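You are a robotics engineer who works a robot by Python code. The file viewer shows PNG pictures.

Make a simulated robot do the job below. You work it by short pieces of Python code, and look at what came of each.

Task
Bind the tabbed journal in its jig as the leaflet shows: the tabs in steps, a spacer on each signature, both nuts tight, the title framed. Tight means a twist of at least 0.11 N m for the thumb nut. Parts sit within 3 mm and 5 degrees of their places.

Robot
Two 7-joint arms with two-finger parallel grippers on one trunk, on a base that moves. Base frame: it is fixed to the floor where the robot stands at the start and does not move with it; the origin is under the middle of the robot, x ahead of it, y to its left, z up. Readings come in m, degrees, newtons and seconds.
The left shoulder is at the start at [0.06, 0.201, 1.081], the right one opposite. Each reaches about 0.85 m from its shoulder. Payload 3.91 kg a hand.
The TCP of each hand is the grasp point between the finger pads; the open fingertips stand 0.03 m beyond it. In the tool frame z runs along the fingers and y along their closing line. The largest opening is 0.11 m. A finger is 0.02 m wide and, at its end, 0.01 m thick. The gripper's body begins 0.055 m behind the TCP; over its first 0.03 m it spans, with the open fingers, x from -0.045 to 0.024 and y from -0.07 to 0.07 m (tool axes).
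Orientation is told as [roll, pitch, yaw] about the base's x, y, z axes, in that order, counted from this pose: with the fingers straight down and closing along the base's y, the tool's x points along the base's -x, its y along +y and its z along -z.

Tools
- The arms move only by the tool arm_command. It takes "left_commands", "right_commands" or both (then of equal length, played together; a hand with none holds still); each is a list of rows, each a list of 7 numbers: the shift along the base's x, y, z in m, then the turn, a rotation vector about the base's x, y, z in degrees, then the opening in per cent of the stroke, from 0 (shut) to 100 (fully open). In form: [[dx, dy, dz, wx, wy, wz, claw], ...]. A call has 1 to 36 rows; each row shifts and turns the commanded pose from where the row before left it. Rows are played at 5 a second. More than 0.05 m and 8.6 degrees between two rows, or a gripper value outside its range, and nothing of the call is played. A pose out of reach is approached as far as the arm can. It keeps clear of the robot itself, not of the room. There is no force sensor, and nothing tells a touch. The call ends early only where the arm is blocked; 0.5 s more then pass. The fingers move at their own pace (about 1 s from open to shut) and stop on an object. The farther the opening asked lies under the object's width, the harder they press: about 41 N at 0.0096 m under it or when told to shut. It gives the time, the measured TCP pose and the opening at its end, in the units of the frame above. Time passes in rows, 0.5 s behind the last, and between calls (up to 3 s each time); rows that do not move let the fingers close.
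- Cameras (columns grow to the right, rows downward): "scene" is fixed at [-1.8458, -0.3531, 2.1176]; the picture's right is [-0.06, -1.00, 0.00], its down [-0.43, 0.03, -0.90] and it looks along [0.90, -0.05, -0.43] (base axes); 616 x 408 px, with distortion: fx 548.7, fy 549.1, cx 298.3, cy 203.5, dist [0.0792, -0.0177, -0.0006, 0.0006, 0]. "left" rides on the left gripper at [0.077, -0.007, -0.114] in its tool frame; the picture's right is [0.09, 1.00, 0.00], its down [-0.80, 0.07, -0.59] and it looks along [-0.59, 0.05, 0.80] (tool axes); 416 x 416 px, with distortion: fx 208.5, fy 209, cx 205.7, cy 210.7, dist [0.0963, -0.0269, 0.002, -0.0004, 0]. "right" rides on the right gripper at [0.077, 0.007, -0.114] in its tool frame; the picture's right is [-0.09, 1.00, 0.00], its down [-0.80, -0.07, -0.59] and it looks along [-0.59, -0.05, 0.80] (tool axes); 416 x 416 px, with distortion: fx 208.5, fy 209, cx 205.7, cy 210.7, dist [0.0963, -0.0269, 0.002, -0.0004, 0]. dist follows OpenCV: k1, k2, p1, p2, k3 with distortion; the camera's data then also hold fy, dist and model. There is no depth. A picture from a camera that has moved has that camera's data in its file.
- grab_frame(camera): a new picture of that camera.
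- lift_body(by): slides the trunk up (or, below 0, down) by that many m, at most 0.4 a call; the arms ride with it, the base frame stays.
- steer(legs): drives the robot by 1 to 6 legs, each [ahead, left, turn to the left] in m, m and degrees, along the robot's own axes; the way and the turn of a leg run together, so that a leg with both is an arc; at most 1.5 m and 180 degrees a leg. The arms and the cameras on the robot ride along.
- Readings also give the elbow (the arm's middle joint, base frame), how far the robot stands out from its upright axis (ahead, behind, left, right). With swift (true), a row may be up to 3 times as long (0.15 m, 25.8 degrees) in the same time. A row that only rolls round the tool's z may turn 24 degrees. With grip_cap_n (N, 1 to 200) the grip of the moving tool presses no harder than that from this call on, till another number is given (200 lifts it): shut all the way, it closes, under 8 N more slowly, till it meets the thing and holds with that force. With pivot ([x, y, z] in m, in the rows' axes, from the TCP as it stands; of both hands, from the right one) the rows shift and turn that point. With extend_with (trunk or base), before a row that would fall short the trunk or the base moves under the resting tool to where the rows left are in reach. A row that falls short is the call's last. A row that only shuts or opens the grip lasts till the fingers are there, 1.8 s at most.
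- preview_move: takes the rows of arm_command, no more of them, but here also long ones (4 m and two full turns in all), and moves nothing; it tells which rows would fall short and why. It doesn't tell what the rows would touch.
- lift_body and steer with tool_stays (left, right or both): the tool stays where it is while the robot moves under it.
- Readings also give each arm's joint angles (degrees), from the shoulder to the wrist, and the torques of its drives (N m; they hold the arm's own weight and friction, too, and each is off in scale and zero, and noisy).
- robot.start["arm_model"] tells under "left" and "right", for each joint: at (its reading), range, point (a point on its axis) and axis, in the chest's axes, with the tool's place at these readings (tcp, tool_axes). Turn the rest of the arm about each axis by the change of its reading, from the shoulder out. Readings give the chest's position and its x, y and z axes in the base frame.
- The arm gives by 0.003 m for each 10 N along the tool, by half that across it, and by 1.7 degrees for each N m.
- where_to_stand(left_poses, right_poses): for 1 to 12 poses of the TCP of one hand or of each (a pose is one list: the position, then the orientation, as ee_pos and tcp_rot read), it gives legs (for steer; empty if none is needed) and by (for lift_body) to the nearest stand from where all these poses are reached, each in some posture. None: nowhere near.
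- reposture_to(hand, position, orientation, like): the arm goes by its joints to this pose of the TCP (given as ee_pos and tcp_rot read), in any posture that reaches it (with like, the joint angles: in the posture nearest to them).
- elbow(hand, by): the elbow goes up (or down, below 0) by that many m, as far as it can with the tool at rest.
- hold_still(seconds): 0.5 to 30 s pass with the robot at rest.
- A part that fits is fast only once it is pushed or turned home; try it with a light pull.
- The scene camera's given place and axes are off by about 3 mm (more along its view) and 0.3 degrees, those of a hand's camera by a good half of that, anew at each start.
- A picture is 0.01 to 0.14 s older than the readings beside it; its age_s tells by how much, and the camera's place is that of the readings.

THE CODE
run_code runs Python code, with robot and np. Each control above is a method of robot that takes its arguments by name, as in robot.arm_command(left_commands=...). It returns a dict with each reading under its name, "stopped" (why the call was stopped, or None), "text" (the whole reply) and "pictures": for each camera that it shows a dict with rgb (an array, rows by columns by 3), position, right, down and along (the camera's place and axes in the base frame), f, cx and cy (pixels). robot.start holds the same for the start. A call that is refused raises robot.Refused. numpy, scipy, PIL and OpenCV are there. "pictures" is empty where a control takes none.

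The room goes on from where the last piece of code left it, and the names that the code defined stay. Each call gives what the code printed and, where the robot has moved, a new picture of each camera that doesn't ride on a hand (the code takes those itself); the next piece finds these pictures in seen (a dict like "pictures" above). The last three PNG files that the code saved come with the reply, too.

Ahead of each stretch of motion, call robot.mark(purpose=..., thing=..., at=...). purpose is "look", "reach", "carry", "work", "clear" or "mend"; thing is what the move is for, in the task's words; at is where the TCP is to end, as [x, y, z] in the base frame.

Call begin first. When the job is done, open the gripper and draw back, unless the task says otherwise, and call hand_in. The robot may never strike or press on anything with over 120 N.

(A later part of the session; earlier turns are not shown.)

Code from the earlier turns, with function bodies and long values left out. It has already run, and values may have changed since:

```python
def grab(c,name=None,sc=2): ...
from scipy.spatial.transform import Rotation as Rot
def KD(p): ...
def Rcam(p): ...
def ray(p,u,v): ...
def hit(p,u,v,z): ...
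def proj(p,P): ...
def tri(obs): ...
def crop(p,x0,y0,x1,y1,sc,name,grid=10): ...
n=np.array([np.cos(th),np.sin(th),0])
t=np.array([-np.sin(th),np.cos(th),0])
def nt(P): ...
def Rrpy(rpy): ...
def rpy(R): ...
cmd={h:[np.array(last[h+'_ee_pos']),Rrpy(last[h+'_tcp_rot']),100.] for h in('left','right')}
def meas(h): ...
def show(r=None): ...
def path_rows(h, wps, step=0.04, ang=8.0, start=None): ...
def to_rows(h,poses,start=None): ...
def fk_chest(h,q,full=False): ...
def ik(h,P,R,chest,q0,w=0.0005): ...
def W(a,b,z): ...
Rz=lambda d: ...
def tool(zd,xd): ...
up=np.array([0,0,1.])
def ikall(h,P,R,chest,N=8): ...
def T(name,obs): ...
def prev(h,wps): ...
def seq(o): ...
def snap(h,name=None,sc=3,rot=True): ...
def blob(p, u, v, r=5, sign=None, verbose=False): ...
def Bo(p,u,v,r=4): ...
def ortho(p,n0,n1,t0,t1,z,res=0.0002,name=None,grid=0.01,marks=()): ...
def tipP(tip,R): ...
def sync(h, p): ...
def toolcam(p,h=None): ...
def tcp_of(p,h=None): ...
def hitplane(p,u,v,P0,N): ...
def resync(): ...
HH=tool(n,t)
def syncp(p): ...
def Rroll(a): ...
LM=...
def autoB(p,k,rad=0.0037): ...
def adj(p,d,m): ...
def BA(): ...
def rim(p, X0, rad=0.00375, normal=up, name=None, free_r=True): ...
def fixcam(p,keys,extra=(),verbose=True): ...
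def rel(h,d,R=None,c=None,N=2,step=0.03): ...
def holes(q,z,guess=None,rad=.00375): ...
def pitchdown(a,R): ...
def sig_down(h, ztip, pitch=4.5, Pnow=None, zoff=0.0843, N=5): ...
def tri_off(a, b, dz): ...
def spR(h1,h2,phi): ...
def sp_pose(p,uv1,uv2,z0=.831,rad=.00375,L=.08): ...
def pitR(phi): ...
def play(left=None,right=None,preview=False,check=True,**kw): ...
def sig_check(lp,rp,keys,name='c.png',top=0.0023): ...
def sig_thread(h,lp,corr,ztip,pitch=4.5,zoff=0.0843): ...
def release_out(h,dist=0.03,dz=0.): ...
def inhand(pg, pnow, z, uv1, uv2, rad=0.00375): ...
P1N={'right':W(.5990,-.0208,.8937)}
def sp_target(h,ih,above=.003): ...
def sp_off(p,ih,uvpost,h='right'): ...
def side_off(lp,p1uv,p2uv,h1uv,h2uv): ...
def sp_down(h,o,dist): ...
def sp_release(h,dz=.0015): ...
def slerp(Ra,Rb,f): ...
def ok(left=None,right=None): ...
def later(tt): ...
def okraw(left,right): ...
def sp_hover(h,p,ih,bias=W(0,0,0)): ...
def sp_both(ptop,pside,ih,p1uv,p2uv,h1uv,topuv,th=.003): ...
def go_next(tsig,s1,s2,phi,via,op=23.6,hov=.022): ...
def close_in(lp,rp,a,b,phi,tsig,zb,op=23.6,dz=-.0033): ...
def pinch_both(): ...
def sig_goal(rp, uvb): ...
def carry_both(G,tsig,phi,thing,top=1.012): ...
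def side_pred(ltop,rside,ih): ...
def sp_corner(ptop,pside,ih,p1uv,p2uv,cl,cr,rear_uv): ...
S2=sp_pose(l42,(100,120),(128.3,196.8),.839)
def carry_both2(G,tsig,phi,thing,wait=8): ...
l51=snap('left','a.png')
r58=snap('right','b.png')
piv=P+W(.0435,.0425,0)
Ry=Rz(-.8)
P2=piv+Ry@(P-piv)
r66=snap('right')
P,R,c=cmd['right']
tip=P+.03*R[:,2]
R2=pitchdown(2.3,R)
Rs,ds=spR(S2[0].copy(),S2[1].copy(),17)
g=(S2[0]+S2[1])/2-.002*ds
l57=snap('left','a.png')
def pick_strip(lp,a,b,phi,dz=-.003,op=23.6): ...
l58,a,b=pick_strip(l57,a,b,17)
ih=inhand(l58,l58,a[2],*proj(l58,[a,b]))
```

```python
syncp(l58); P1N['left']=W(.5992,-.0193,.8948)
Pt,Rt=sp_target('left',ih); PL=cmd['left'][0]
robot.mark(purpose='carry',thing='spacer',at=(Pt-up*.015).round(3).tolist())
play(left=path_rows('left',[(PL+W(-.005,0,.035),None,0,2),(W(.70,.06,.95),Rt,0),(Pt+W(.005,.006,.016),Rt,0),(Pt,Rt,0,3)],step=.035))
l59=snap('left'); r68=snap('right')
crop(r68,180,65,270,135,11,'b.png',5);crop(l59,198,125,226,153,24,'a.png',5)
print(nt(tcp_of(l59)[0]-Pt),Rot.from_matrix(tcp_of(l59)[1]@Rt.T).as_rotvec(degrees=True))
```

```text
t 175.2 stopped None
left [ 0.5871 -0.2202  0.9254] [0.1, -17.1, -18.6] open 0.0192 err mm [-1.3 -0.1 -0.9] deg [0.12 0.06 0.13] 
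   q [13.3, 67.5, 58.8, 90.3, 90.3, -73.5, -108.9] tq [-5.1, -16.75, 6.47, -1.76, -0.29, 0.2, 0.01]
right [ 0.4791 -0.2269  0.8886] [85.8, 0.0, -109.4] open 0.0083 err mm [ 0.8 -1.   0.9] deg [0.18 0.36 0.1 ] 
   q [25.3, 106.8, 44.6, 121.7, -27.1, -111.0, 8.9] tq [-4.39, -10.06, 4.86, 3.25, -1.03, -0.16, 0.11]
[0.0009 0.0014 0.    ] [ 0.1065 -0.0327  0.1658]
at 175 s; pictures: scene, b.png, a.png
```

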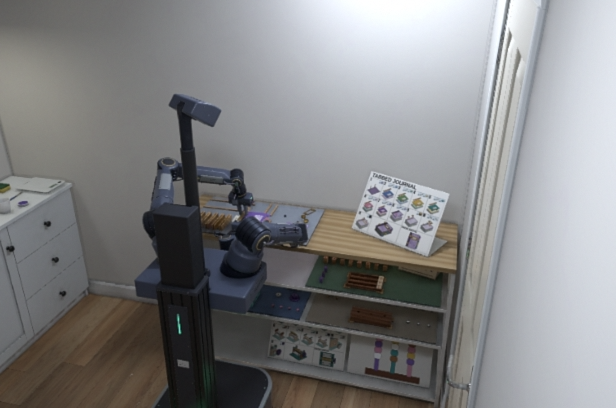

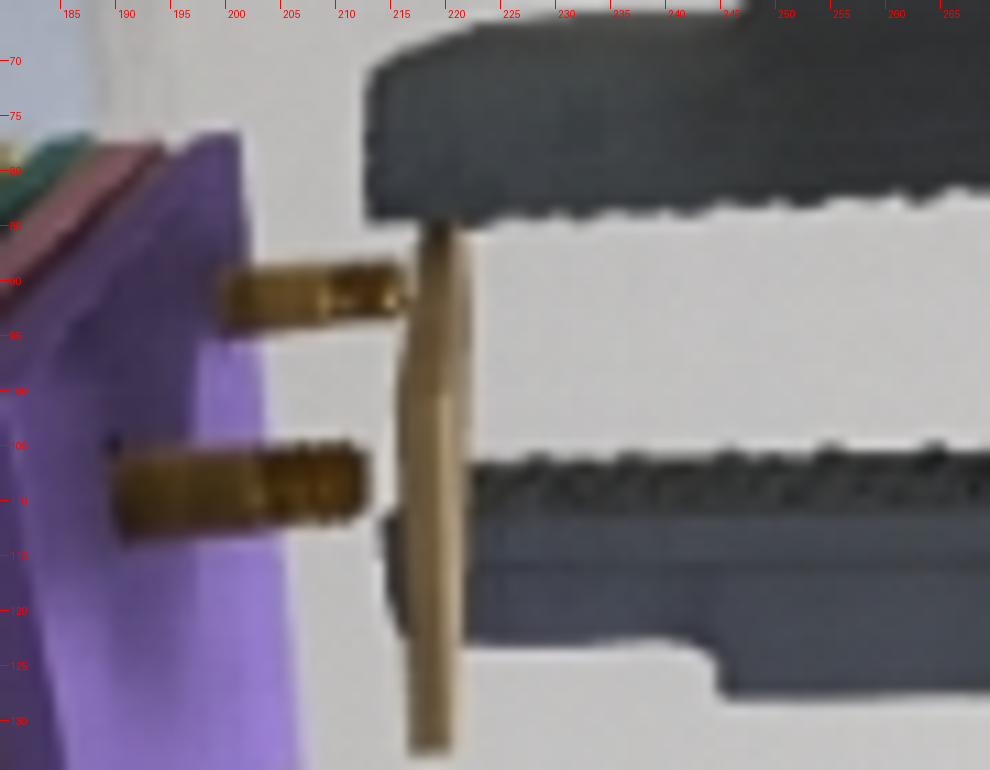

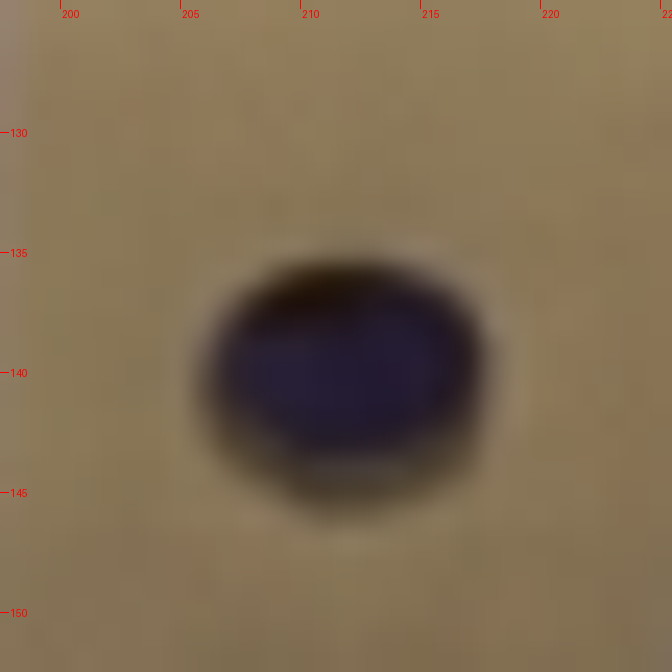

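```python
o,d=sp_corner(l59,r68,ih,(213,108.2),(216.5,90.7),(219.9,99.3),(220.7,133.3),(210.3,138.0))
c=W(np.clip(o@n,-.0008,.0008),np.clip((o@t+d@t)/2,-.001,.001),0); print(nt(c))
P=cmd['left'][0]+c
play(left=path_rows('left',[(P-up*.0015,None,None,2),(P-up*.016,None,None,5)]))
l60=snap('left','a.png'); r69=snap('right');crop(r69,160,65,250,145,11,'b.png',5)
```

```text
width 0.0207 side (t, top z) mm [-1.3 -6.4] top (n,t) mm [ 0.5 -0.8]
[ 0.0005 -0.001   0.    ]
t 176.8 stopped None
left [ 0.587  -0.2223  0.9135] [0.0, -17.3, -18.6] open 0.0192 err mm [-1.5 -1.1  3.2] deg [-0.03 -0.1   0.1 ] 
   q [13.3, 68.6, 57.8, 90.3, 89.1, -72.3, -108.1] tq [-3.76, -13.21, 3.79, -2.36, -0.17, 0.06, 0.0]
right [ 0.4787 -0.2268  0.889 ] [85.8, 0.0, -109.4] open 0.0083 err mm [ 0.4 -0.9  1.3] deg [0.18 0.36 0.1 ] 
   q [25.3, 106.8, 44.6, 121.7, -27.2, -111.0, 8.9] tq [-4.15, -9.72, 4.7, 2.95, -1.04, -0.05, 0.15]
at 177 s; pictures: scene, a.png, b.png
```

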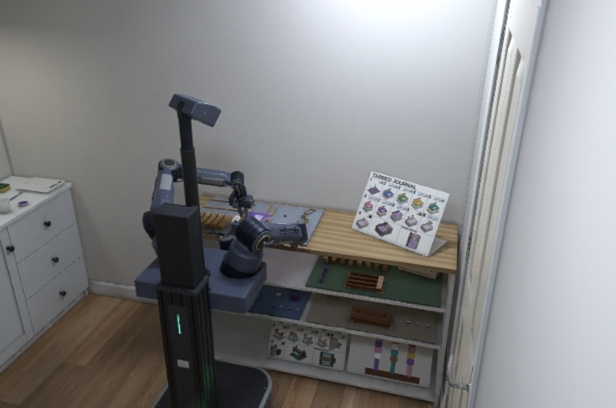

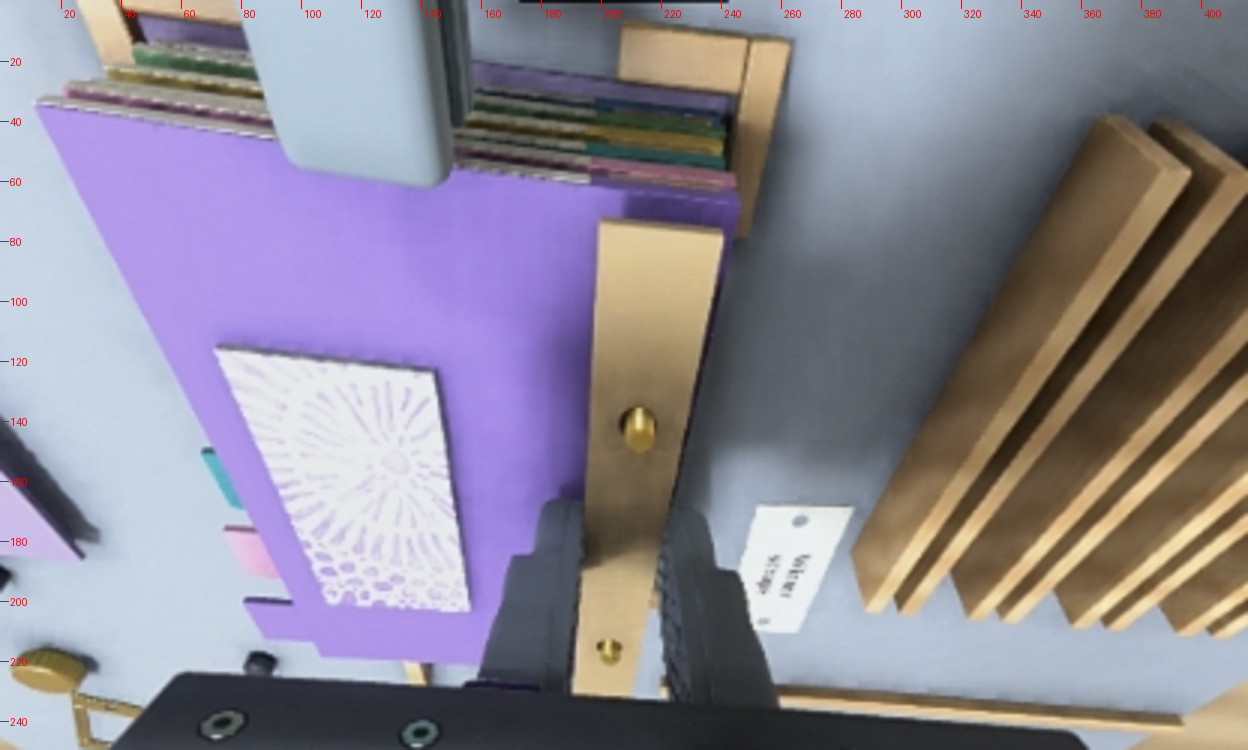

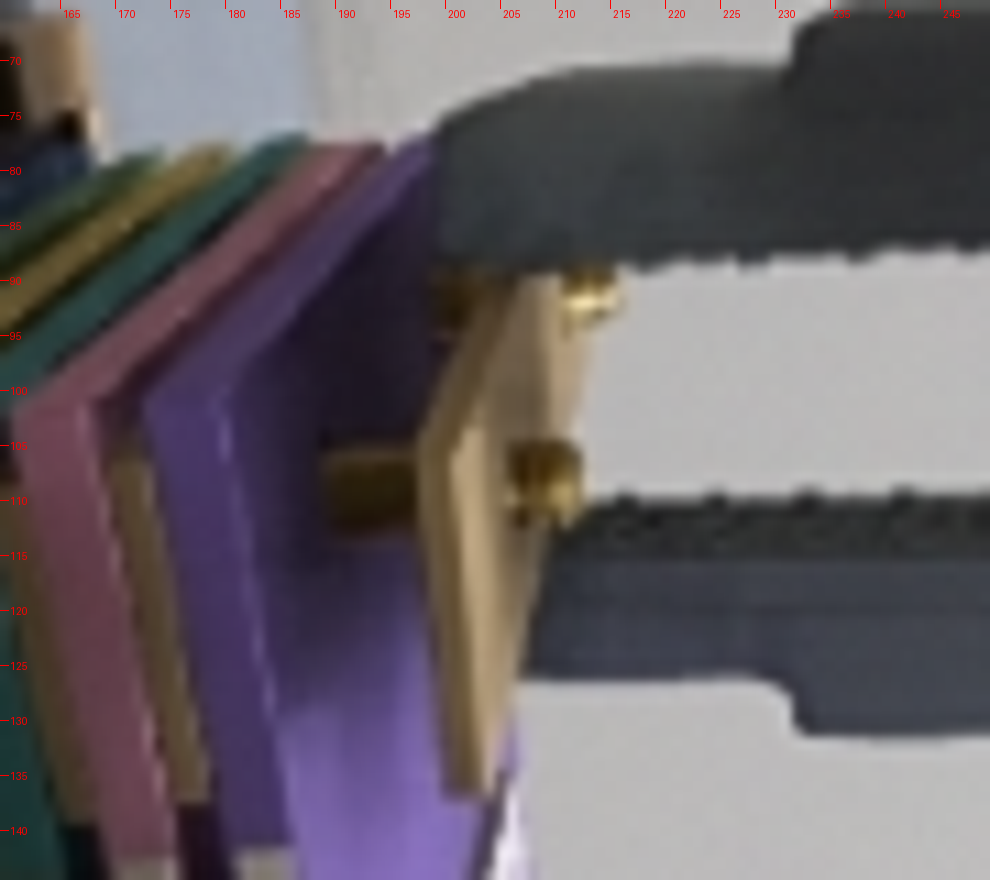

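```python
crop(l60,200,128,226,154,24,'a.png',5);crop(l60,192,205,214,227,24,'b.png',5);crop(l51,200,128,226,166,24,'c.png',5)
print(proj(toolcam(l60),ih))
```

```text
[[211.951  140.6764]
 [202.4013 215.0251]]
at 177 s; pictures: a.png, b.png, c.png
```

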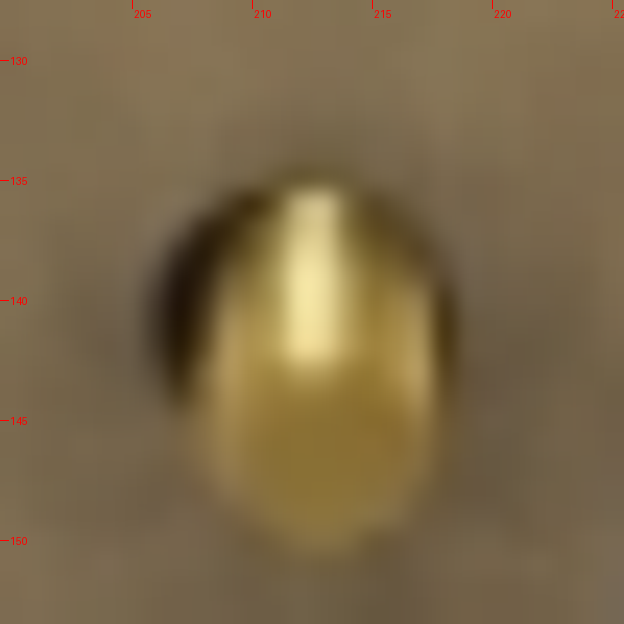

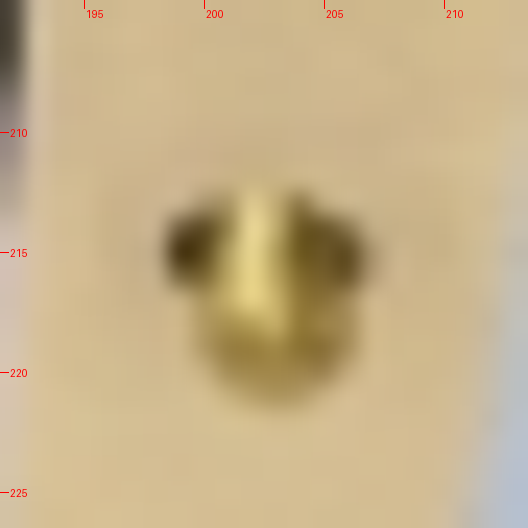

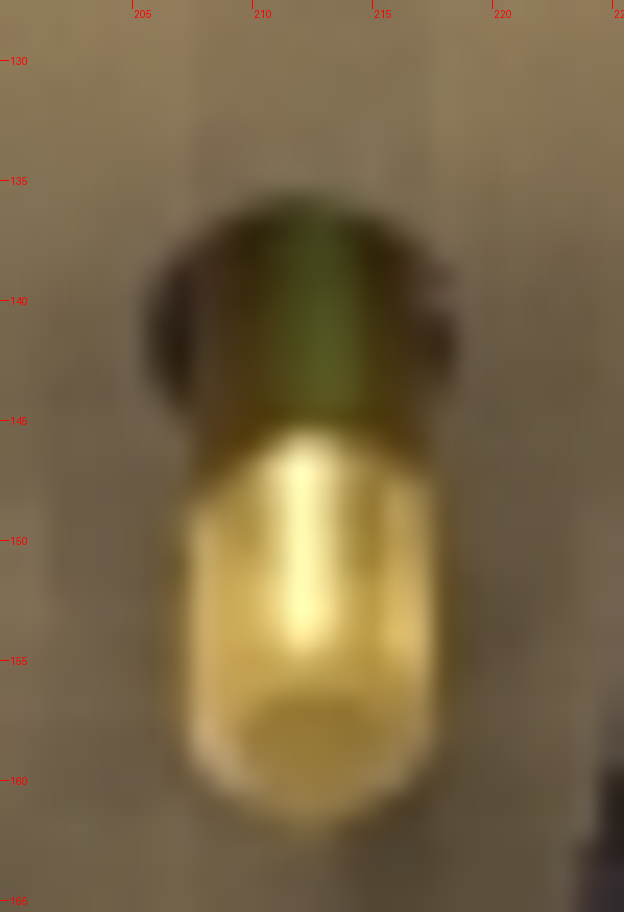

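```python
P=cmd['left'][0]; R=cmd['left'][1]; c=W(-.0008,.0004,0)
play(left=[(P+up*.0045,R,0),(P+up*.0045+c,R,0),(P+up*.0045+c,R,0),(P+up*.002+c,R,0),(P+c,R,0)])
l61=snap('left'); r70=snap('right');crop(r70,160,65,250,145,11,'b.png',5);crop(l61,200,128,226,166,20,'a.png',5)
```

```text
t 178.1 stopped None
left [ 0.5866 -0.2217  0.9139] [0.0, -17.3, -18.6] open 0.0192 err mm [-1.3 -1.1  3.6] deg [-0.03 -0.1   0.1 ] 
   q [13.3, 68.5, 57.7, 90.5, 89.1, -72.2, -108.2] tq [-3.61, -11.76, 3.08, -1.04, 0.25, -0.14, 0.1]
right [ 0.4788 -0.2268  0.8887] [85.8, 0.0, -109.4] open 0.0083 err mm [ 0.5 -0.9  1. ] deg [0.18 0.36 0.1 ] 
   q [25.3, 106.8, 44.6, 121.7, -27.1, -110.9, 8.9] tq [-4.16, -9.71, 4.88, 2.91, -0.99, -0.05, 0.13]
at 178 s; pictures: scene, b.png, a.png
```

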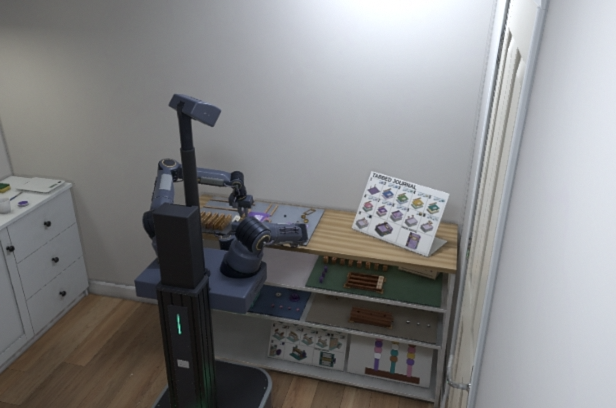

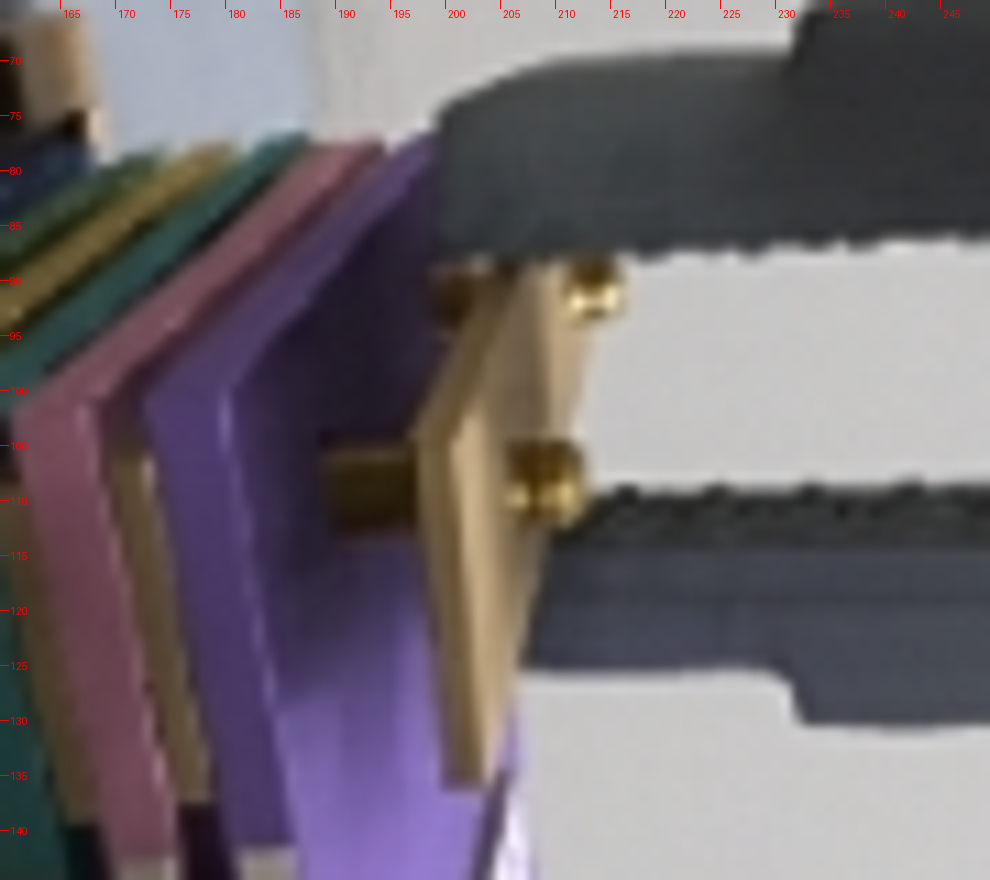

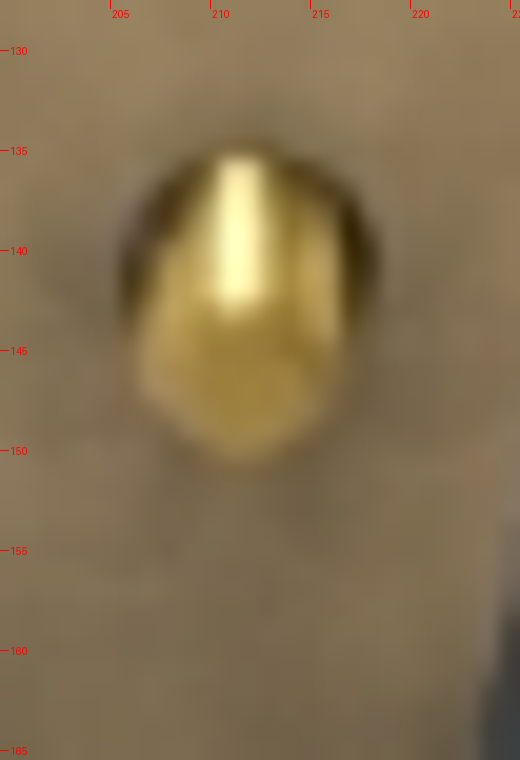

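```python
def post_in_hole(ptop,pside,p1uv,p2uv,cl,cr,tipuv,holeuv):
    qs=fixcam(pside,'',[('p1',p1uv),('p2',p2uv)],verbose=False)
    n0=LM['p1']-.035*n; A,B_=hitplane(qs,*cl,n0,n),hitplane(qs,*cr,n0,n); d=LM['p1']-(A+B_)/2
    P,R=tcp_of(ptop); h1=hit(ptop,*holeuv,(P+R@ih[0])[2]); print('tip above top mm',d[2]*1000,'side t',d@t*1000)
    for dz in(d[2]-.001,d[2],d[2]+.001): print((nt(hit(ptop,*tipuv,h1[2]+dz)-h1)*1000).round(2))
post_in_hole(l61,r70,(212.7,108.3),(216.4,90.7),(200.6,104),(203.5,136.5),(211.5,147.2),(211.9,140.4))
post_in_hole(l60,r69,(212.5,108.3),(216.2,90.7),(200.6,105),(203.5,137.2),(212.8,147.2),(211.9,140.4))
post_in_hole(l51,r58,(223.3,109),(224.2,92),(199.5,104),(202,137),(212.4,158.8),(211.9,141))
print(proj(toolcam(l61),[ih[0]+.00375*np.array([np.cos(np.radians(17)),0,-np.sin(np.radians(17))])*s for s in(1,-1)]))
```

```text
tip above top mm 5.883960541792299 side t 0.25850689170124524
[ 1.29 -0.05  4.88]
[ 0.54 -0.12  5.88]
[-0.21 -0.19  6.88]
tip above top mm 5.771810408050748 side t 0.8076754299083332
[1.29 0.74 4.77]
[0.54 0.66 5.77]
[-0.21  0.58  6.77]
tip above top mm 15.015483661870665 side t -0.2705271513419901
[ 1.88  0.61 14.02]
[ 1.04  0.53 15.02]
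[ 0.19  0.44 16.02]
[[212.6232 135.225 ]
 [211.3114 145.8614]]
at 178 s; pictures: none, as the robot has not moved
```

```python
P=cmd['left'][0]; R=cmd['left'][1]; c=W(-.0008,-.0001,0)
play(left=[(P+up*.004,R,0),(P+up*.004+c,R,0),(P+up*.0025+c,R,0),(P+up*.0015+c,R,0)])
l62=snap('left'); r71=snap('right');crop(r71,160,65,250,145,11,'b.png',5);crop(l62,200,128,226,166,20,'a.png',5)
```

```text
t 179.1 stopped None
left [ 0.5864 -0.2215  0.914 ] [0.0, -17.3, -18.6] open 0.0192 err mm [-0.7 -1.1  2.2] deg [-0.03 -0.1   0.1 ] 
   q [13.3, 68.3, 57.6, 90.6, 89.2, -72.1, -108.0] tq [-4.09, -12.9, 4.12, -0.44, 0.47, -0.36, 0.11]
right [ 0.479  -0.227   0.8888] [85.8, 0.0, -109.4] open 0.0083 err mm [ 0.7 -1.1  1.1] deg [0.18 0.36 0.1 ] 
   q [25.3, 106.8, 44.6, 121.8, -27.1, -111.0, 8.9] tq [-4.33, -9.7, 4.78, 3.16, -1.04, -0.15, 0.12]
at 179 s; pictures: scene, b.png, a.png
```

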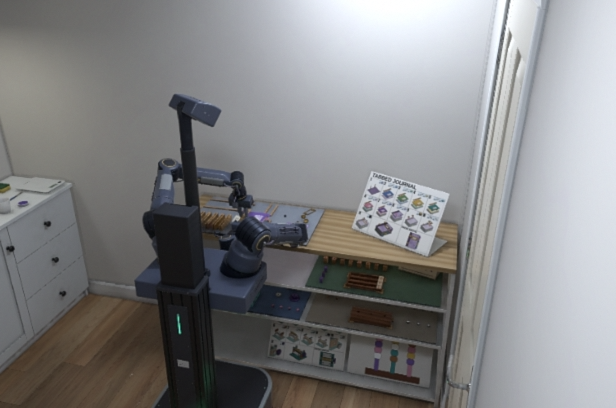

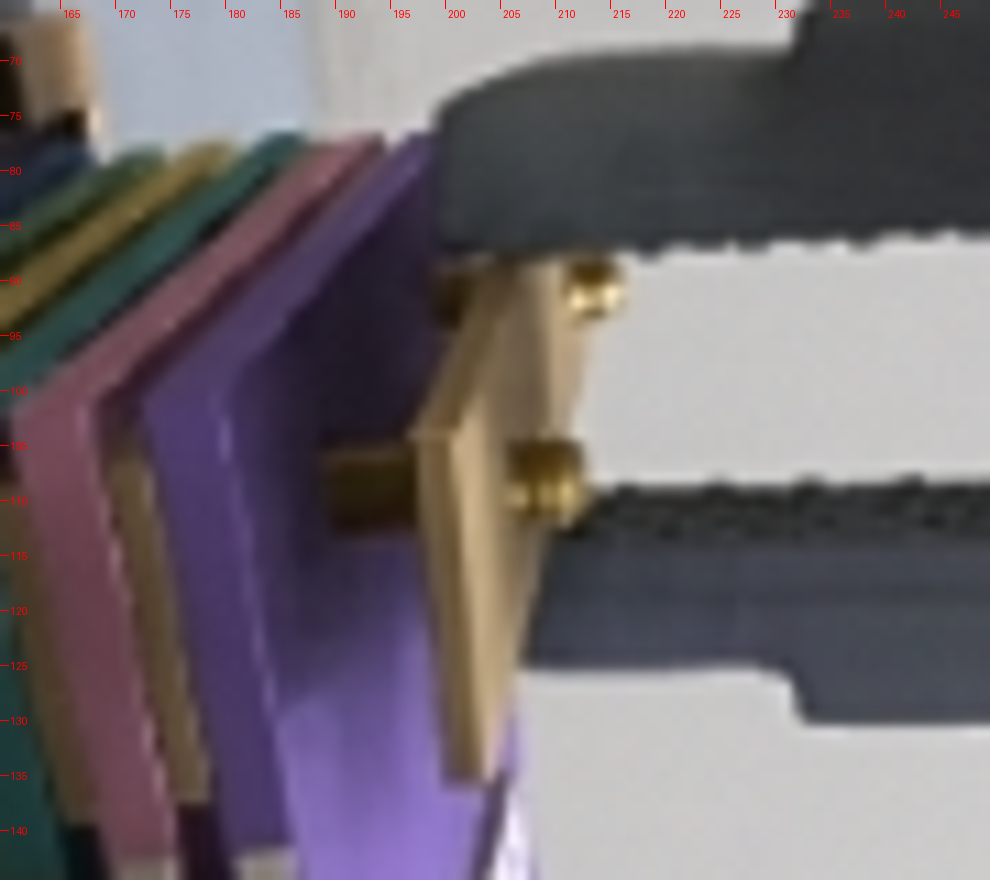

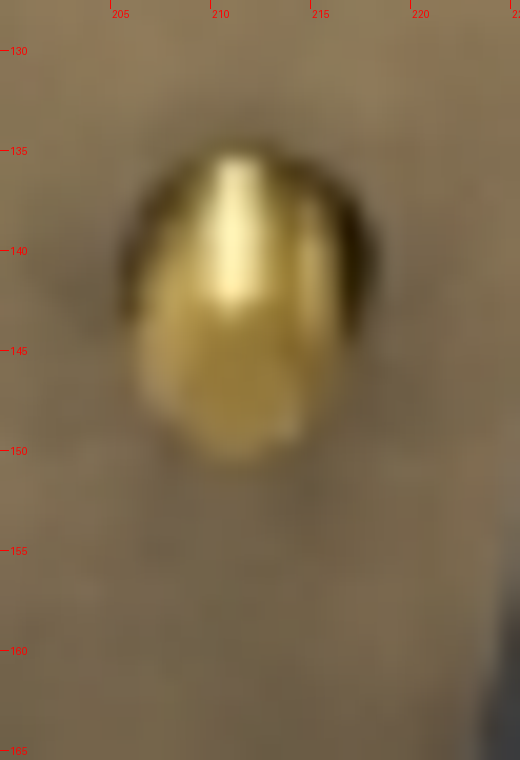

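```python
P=cmd['left'][0]; R=cmd['left'][1]; c=W(.0019,-.0003,0)
play(left=[(P+up*.0035+c*.4,R,0),(P+up*.0035+c,R,0),(P+up*.0035+c,R,0),(P+up*.0015+c,R,0),(P-up*.0005+c,R,0)])
l63=snap('left'); r72=snap('right');crop(r72,160,65,250,145,11,'b.png',5);crop(l63,200,128,226,166,20,'a.png',5)
```

```text
t 180.4 stopped None
left [ 0.588  -0.2218  0.9101] [0.1, -17.1, -18.6] open 0.0192 err mm [-0.8 -0.5 -1.2] deg [0.12 0.06 0.13] 
   q [13.2, 68.6, 57.3, 90.2, 89.2, -72.0, -108.2] tq [-5.23, -16.47, 6.52, -1.71, -0.37, 0.19, 0.14]
right [ 0.479  -0.2269  0.8887] [85.8, 0.0, -109.4] open 0.0083 err mm [ 0.7 -1.   1. ] deg [0.18 0.36 0.1 ] 
   q [25.3, 106.8, 44.6, 121.8, -27.1, -111.0, 8.9] tq [-4.37, -9.94, 4.9, 3.13, -1.02, -0.14, 0.1]
at 180 s; pictures: scene, b.png, a.png
```

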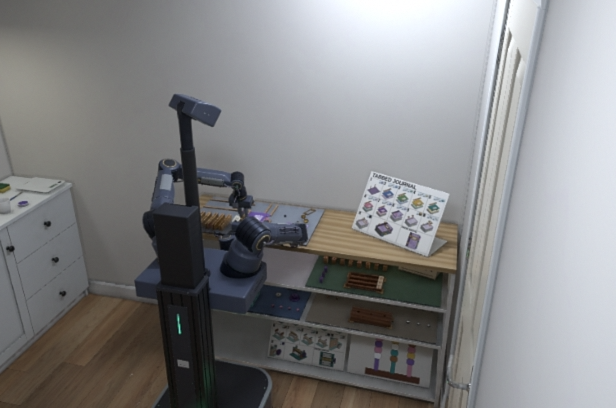

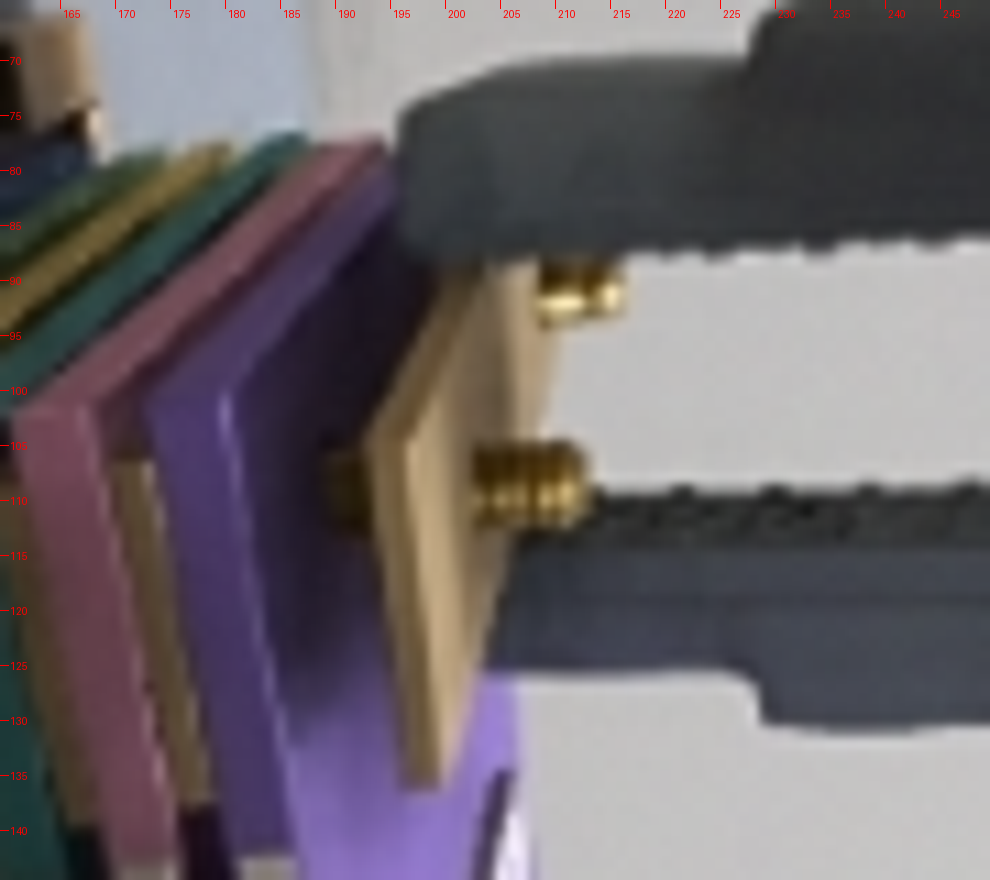

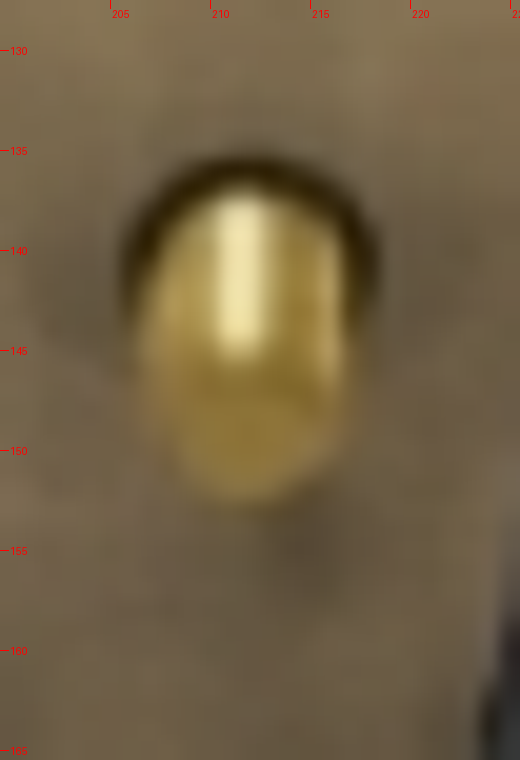

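```python
sp_release('left',dz=.002)
r73=snap('right'); crop(r73,110,60,250,190,7,'c.png',10)
ST=[W(.7953,.0358,.8392),W(.8753,.0362,.8392)]
Rs,ds=spR(ST[0].copy(),ST[1].copy(),18); g=(ST[0]+ST[1])/2-.002*ds; g[2]=.8355
robot.mark(purpose='reach',thing='front cover and spine strip',at=W(.55,-.275,.84).round(3).tolist())
pl=path_rows('left',[(W(.65,.01,.955),Rs,26),(W(.77,.035,.935),Rs,26),(tipP(g-.022*Rs[:,2],Rs),Rs,26,3)],step=.035)
pr=path_rows('right',[(W(.52,-.18,.885),pitchdown(4,HH),20),(W(.518,-.275,.858),pitchdown(4,HH),20,4)],step=.035)
play(left=pl,right=pr)
l64=snap('left','a.png'); r74=snap('right','b.png')
```

```text
t 185.0 stopped None
left [ 0.7852 -0.2274  0.8834] [0.0, -17.8, -18.6] open 0.0291 err mm [-0.4  0.6 -1.6] deg [ 0.06  0.19 -0.19] 
   q [3.8, 84.5, 56.8, 34.1, 94.2, -70.2, -150.1] tq [-6.78, -21.63, 4.08, -1.58, -0.15, 0.33, 0.08]
right [ 0.4019 -0.4289  0.8597] [85.6, 0.1, -108.8] open 0.0223 err mm [-0.6 -2.3  1.7] deg [ 0.22  0.35 -0.1 ] 
   q [57.6, 78.8, 24.4, 131.5, -43.1, -88.7, 33.0] tq [-3.27, -11.42, 3.87, 3.45, -0.9, -0.63, 0.1]
at 185 s; pictures: scene, c.png, a.png, b.png
```

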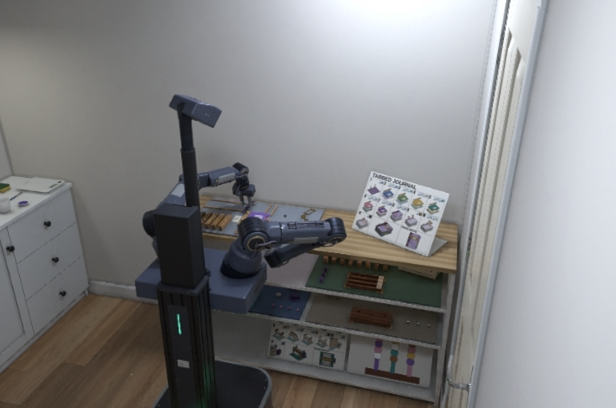

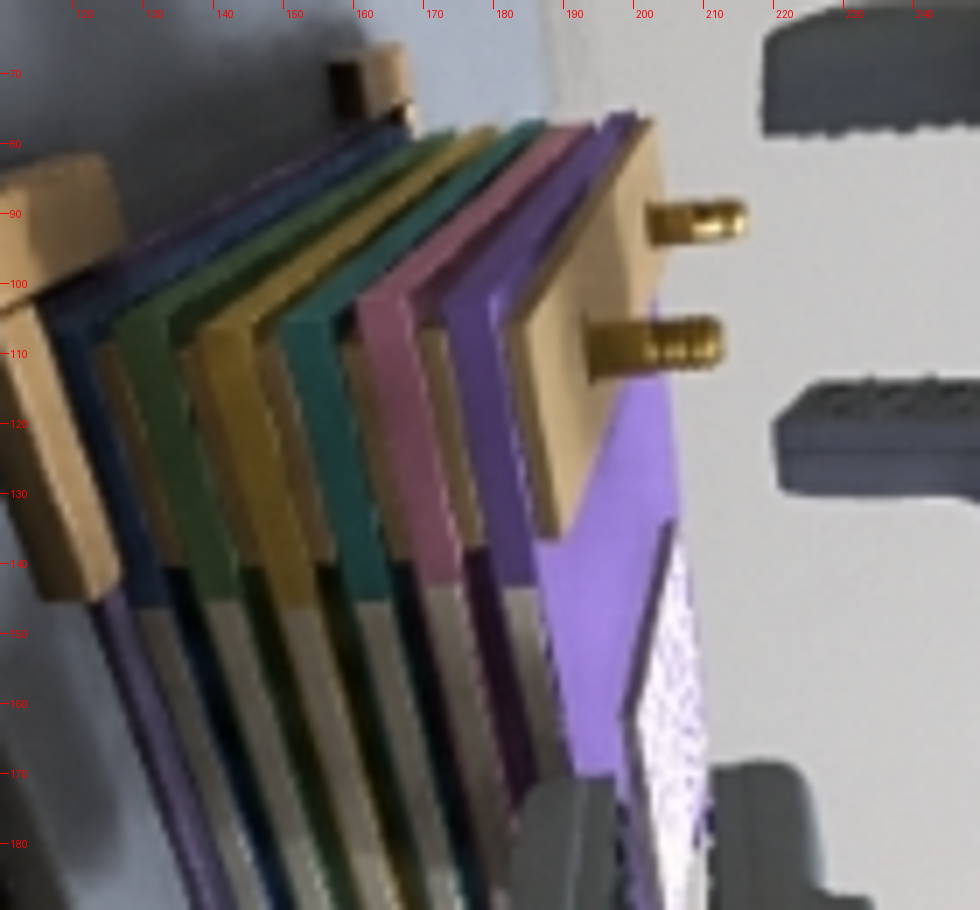

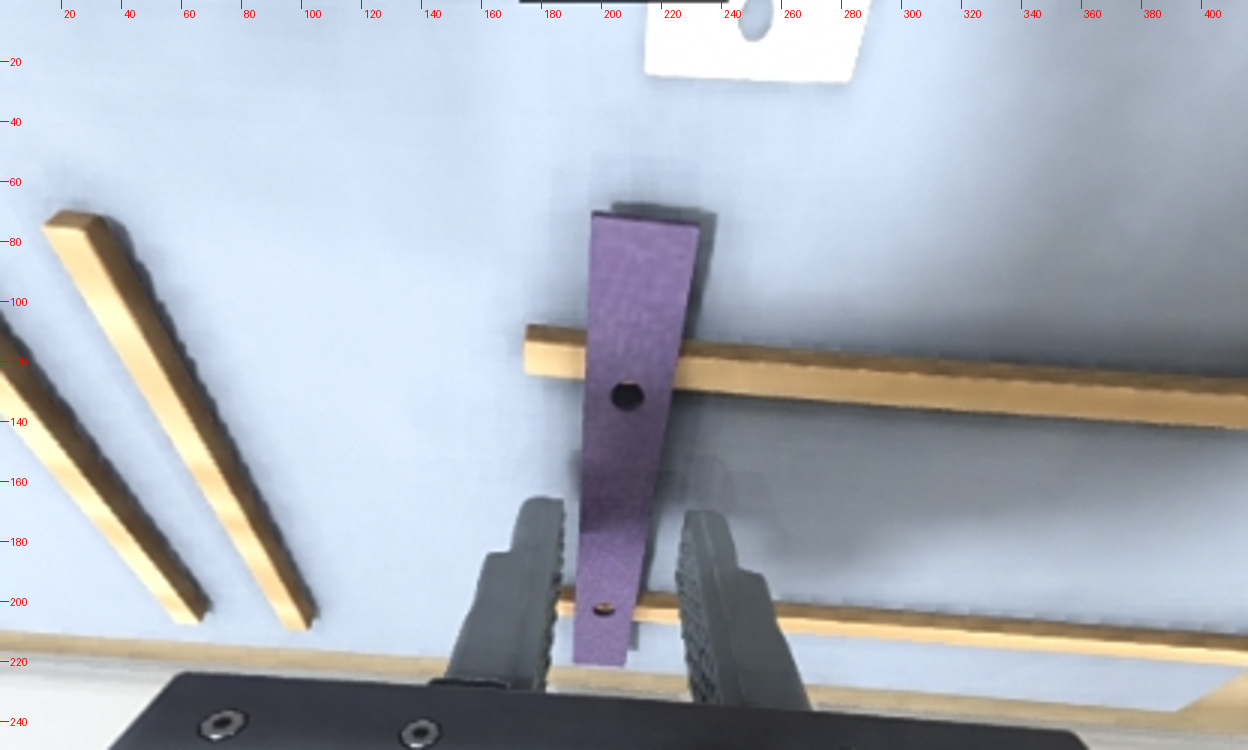

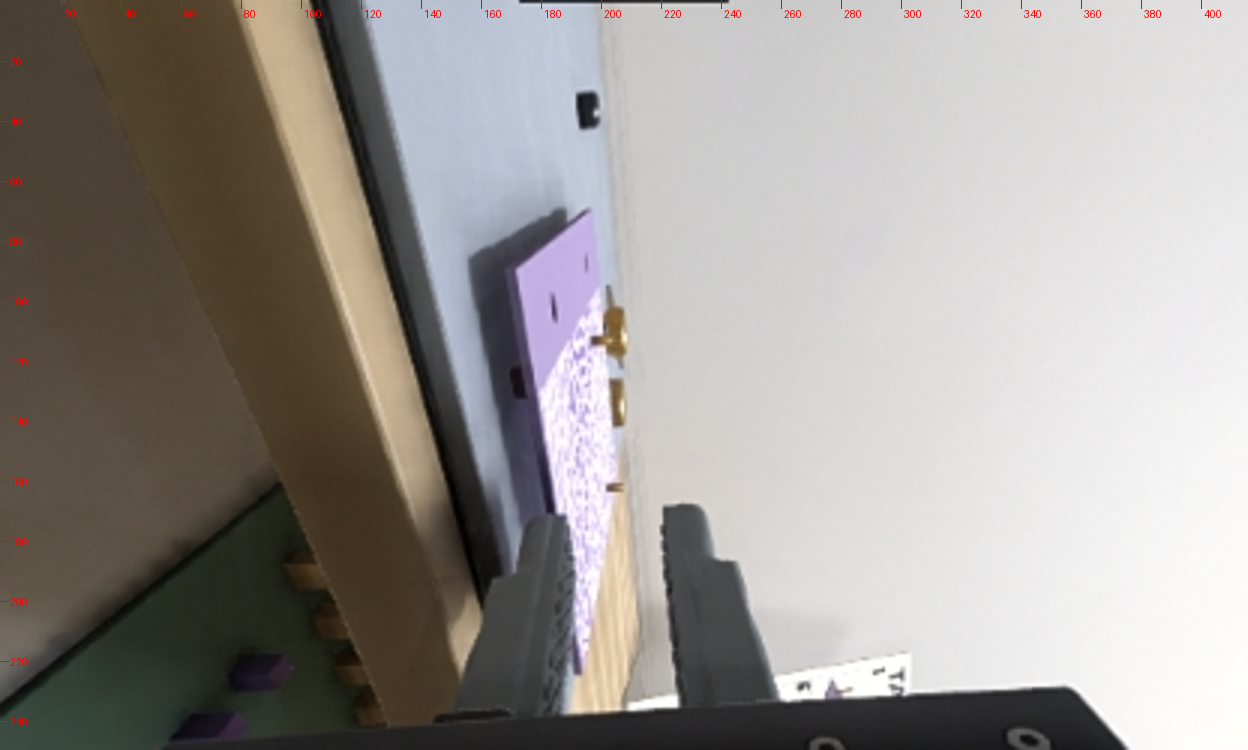

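```python
import inspect
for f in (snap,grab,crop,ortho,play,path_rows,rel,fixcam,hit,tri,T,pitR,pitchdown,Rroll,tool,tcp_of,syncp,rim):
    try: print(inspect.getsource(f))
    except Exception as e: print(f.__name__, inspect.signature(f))
print(cmd)
r75=snap('right','r75'); l75=snap('left','l75'); s75=grab('scene')
```

```text
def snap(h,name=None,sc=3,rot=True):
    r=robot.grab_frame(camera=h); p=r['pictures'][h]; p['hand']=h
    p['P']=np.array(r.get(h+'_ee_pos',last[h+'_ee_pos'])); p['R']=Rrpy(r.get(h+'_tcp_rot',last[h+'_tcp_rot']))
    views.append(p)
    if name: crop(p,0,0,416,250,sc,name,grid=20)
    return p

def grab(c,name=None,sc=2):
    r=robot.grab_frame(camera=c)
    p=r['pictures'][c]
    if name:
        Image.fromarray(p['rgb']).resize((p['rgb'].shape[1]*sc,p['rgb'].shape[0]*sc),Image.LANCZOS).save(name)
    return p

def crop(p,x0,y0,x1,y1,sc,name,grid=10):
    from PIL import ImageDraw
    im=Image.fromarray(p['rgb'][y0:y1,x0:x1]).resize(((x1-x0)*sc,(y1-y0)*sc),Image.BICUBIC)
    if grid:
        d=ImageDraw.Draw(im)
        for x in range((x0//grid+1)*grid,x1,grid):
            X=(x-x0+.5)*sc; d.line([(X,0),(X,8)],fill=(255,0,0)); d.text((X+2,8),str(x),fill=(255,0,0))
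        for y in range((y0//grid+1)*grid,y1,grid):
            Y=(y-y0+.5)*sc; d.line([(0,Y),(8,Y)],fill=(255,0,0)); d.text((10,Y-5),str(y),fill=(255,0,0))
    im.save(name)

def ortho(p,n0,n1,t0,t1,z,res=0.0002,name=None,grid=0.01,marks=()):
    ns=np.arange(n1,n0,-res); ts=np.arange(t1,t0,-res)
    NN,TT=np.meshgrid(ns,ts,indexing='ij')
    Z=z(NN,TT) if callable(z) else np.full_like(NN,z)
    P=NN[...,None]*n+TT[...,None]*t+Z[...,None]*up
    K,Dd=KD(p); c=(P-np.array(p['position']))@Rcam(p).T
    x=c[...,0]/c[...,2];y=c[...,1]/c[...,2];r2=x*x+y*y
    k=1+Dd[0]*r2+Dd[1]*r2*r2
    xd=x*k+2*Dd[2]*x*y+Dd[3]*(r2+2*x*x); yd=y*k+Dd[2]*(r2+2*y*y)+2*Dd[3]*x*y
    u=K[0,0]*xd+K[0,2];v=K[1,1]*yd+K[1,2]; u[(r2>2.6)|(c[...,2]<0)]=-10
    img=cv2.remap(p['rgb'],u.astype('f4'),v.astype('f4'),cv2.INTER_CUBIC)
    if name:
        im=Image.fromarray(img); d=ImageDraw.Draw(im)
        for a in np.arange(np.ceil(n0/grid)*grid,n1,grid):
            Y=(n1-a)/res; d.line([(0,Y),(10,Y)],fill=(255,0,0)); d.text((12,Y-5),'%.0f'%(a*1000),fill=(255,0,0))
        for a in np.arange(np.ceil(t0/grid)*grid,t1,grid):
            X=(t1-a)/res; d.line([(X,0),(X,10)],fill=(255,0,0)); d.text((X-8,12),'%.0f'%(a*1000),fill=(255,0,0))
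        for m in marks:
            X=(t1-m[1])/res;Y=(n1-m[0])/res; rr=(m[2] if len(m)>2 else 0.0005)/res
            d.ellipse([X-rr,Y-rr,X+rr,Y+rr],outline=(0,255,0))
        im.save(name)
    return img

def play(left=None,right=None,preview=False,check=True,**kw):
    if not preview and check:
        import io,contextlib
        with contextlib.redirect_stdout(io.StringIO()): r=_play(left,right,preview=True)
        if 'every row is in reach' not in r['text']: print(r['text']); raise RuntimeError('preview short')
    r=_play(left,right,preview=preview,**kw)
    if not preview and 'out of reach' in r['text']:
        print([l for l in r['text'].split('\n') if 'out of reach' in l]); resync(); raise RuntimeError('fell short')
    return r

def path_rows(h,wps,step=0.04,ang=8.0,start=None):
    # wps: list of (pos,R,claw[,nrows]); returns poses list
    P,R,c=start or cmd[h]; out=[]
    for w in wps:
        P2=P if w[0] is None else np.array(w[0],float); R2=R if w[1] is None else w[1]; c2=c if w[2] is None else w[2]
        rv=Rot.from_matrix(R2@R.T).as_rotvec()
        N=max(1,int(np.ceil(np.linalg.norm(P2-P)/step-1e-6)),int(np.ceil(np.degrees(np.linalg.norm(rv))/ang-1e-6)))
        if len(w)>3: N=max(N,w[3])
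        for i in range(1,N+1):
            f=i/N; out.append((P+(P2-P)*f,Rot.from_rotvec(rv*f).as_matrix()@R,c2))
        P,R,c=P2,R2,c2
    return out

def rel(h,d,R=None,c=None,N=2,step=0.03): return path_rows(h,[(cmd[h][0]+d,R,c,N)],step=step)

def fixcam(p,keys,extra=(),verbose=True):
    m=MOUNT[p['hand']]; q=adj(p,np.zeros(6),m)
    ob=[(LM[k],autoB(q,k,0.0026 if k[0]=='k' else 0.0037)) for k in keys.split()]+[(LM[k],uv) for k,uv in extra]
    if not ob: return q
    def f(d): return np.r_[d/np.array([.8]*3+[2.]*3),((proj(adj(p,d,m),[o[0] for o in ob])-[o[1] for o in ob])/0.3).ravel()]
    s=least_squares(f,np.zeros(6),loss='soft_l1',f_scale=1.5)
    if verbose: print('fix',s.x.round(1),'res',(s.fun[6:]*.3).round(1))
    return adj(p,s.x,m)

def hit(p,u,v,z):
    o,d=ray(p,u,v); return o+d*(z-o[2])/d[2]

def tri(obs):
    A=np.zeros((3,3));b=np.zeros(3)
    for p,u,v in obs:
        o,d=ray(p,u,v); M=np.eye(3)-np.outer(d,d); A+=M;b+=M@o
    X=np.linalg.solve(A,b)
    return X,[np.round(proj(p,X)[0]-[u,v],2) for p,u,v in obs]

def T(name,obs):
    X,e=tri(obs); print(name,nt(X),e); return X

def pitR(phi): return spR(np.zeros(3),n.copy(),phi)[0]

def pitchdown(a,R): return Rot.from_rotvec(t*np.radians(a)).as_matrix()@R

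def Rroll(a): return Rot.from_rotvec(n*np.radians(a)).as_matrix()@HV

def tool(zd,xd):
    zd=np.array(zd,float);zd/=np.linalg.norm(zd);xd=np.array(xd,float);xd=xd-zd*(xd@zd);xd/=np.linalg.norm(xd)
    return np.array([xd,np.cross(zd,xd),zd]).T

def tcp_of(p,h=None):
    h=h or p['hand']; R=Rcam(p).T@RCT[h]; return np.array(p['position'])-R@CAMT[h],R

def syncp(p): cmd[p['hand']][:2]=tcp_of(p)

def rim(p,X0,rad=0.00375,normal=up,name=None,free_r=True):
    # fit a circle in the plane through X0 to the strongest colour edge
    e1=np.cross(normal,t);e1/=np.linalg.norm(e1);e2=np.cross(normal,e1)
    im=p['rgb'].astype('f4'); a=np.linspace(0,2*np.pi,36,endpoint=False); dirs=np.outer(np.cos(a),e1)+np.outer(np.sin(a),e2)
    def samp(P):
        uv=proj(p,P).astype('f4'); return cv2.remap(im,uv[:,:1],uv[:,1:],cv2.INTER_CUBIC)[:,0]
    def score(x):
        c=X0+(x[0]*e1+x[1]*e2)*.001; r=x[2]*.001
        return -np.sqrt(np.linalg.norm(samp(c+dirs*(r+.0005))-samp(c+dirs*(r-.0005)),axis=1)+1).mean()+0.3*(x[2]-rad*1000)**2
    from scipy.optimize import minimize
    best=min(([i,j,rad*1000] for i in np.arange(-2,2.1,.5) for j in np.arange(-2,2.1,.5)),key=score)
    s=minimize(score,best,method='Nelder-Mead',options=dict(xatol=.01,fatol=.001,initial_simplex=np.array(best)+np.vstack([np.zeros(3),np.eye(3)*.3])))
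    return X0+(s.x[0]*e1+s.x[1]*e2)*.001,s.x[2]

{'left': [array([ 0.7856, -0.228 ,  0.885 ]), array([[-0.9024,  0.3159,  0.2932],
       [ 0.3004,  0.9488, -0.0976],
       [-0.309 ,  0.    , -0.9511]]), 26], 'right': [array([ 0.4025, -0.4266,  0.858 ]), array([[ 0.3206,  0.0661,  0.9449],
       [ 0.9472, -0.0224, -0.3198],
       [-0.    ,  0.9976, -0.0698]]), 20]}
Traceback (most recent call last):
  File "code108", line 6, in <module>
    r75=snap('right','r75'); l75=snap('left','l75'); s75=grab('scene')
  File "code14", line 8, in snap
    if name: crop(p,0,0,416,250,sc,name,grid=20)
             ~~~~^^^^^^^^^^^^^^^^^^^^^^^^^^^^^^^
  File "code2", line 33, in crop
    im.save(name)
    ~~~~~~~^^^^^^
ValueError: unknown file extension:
at 185 s; pictures: none, as the robot has not moved
```

```python
r75=snap('right'); l75=snap('left'); s75=grab('scene')
crop(r75,0,0,416,416,3,'r75.png',grid=20)
crop(l75,0,0,416,416,3,'l75.png',grid=20)
crop(s75,150,100,500,330,4,'s75.png',grid=20)
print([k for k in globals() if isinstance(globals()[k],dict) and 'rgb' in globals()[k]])
```

```text
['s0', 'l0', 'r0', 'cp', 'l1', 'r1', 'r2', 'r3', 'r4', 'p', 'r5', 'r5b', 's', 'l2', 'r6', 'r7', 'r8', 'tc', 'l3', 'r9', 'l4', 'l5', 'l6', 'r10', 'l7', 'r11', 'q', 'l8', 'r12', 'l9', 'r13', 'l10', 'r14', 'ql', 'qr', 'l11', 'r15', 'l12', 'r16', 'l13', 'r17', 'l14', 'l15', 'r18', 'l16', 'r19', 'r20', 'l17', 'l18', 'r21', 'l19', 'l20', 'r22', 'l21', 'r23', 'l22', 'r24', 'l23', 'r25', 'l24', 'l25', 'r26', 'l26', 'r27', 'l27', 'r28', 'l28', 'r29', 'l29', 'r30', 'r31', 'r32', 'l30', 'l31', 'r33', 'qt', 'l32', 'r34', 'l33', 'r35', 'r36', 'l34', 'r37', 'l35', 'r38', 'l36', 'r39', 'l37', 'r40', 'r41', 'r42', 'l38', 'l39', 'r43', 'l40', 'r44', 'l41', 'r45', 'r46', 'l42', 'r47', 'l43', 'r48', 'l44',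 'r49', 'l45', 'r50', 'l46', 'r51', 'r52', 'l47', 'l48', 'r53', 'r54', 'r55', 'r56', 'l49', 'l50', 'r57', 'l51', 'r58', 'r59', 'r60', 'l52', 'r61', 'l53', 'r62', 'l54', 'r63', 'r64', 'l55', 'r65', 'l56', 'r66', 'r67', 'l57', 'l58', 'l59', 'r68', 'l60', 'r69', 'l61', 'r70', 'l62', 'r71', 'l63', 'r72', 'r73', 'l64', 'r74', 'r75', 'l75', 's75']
at 185 s; pictures: r75.png, l75.png, s75.png
```

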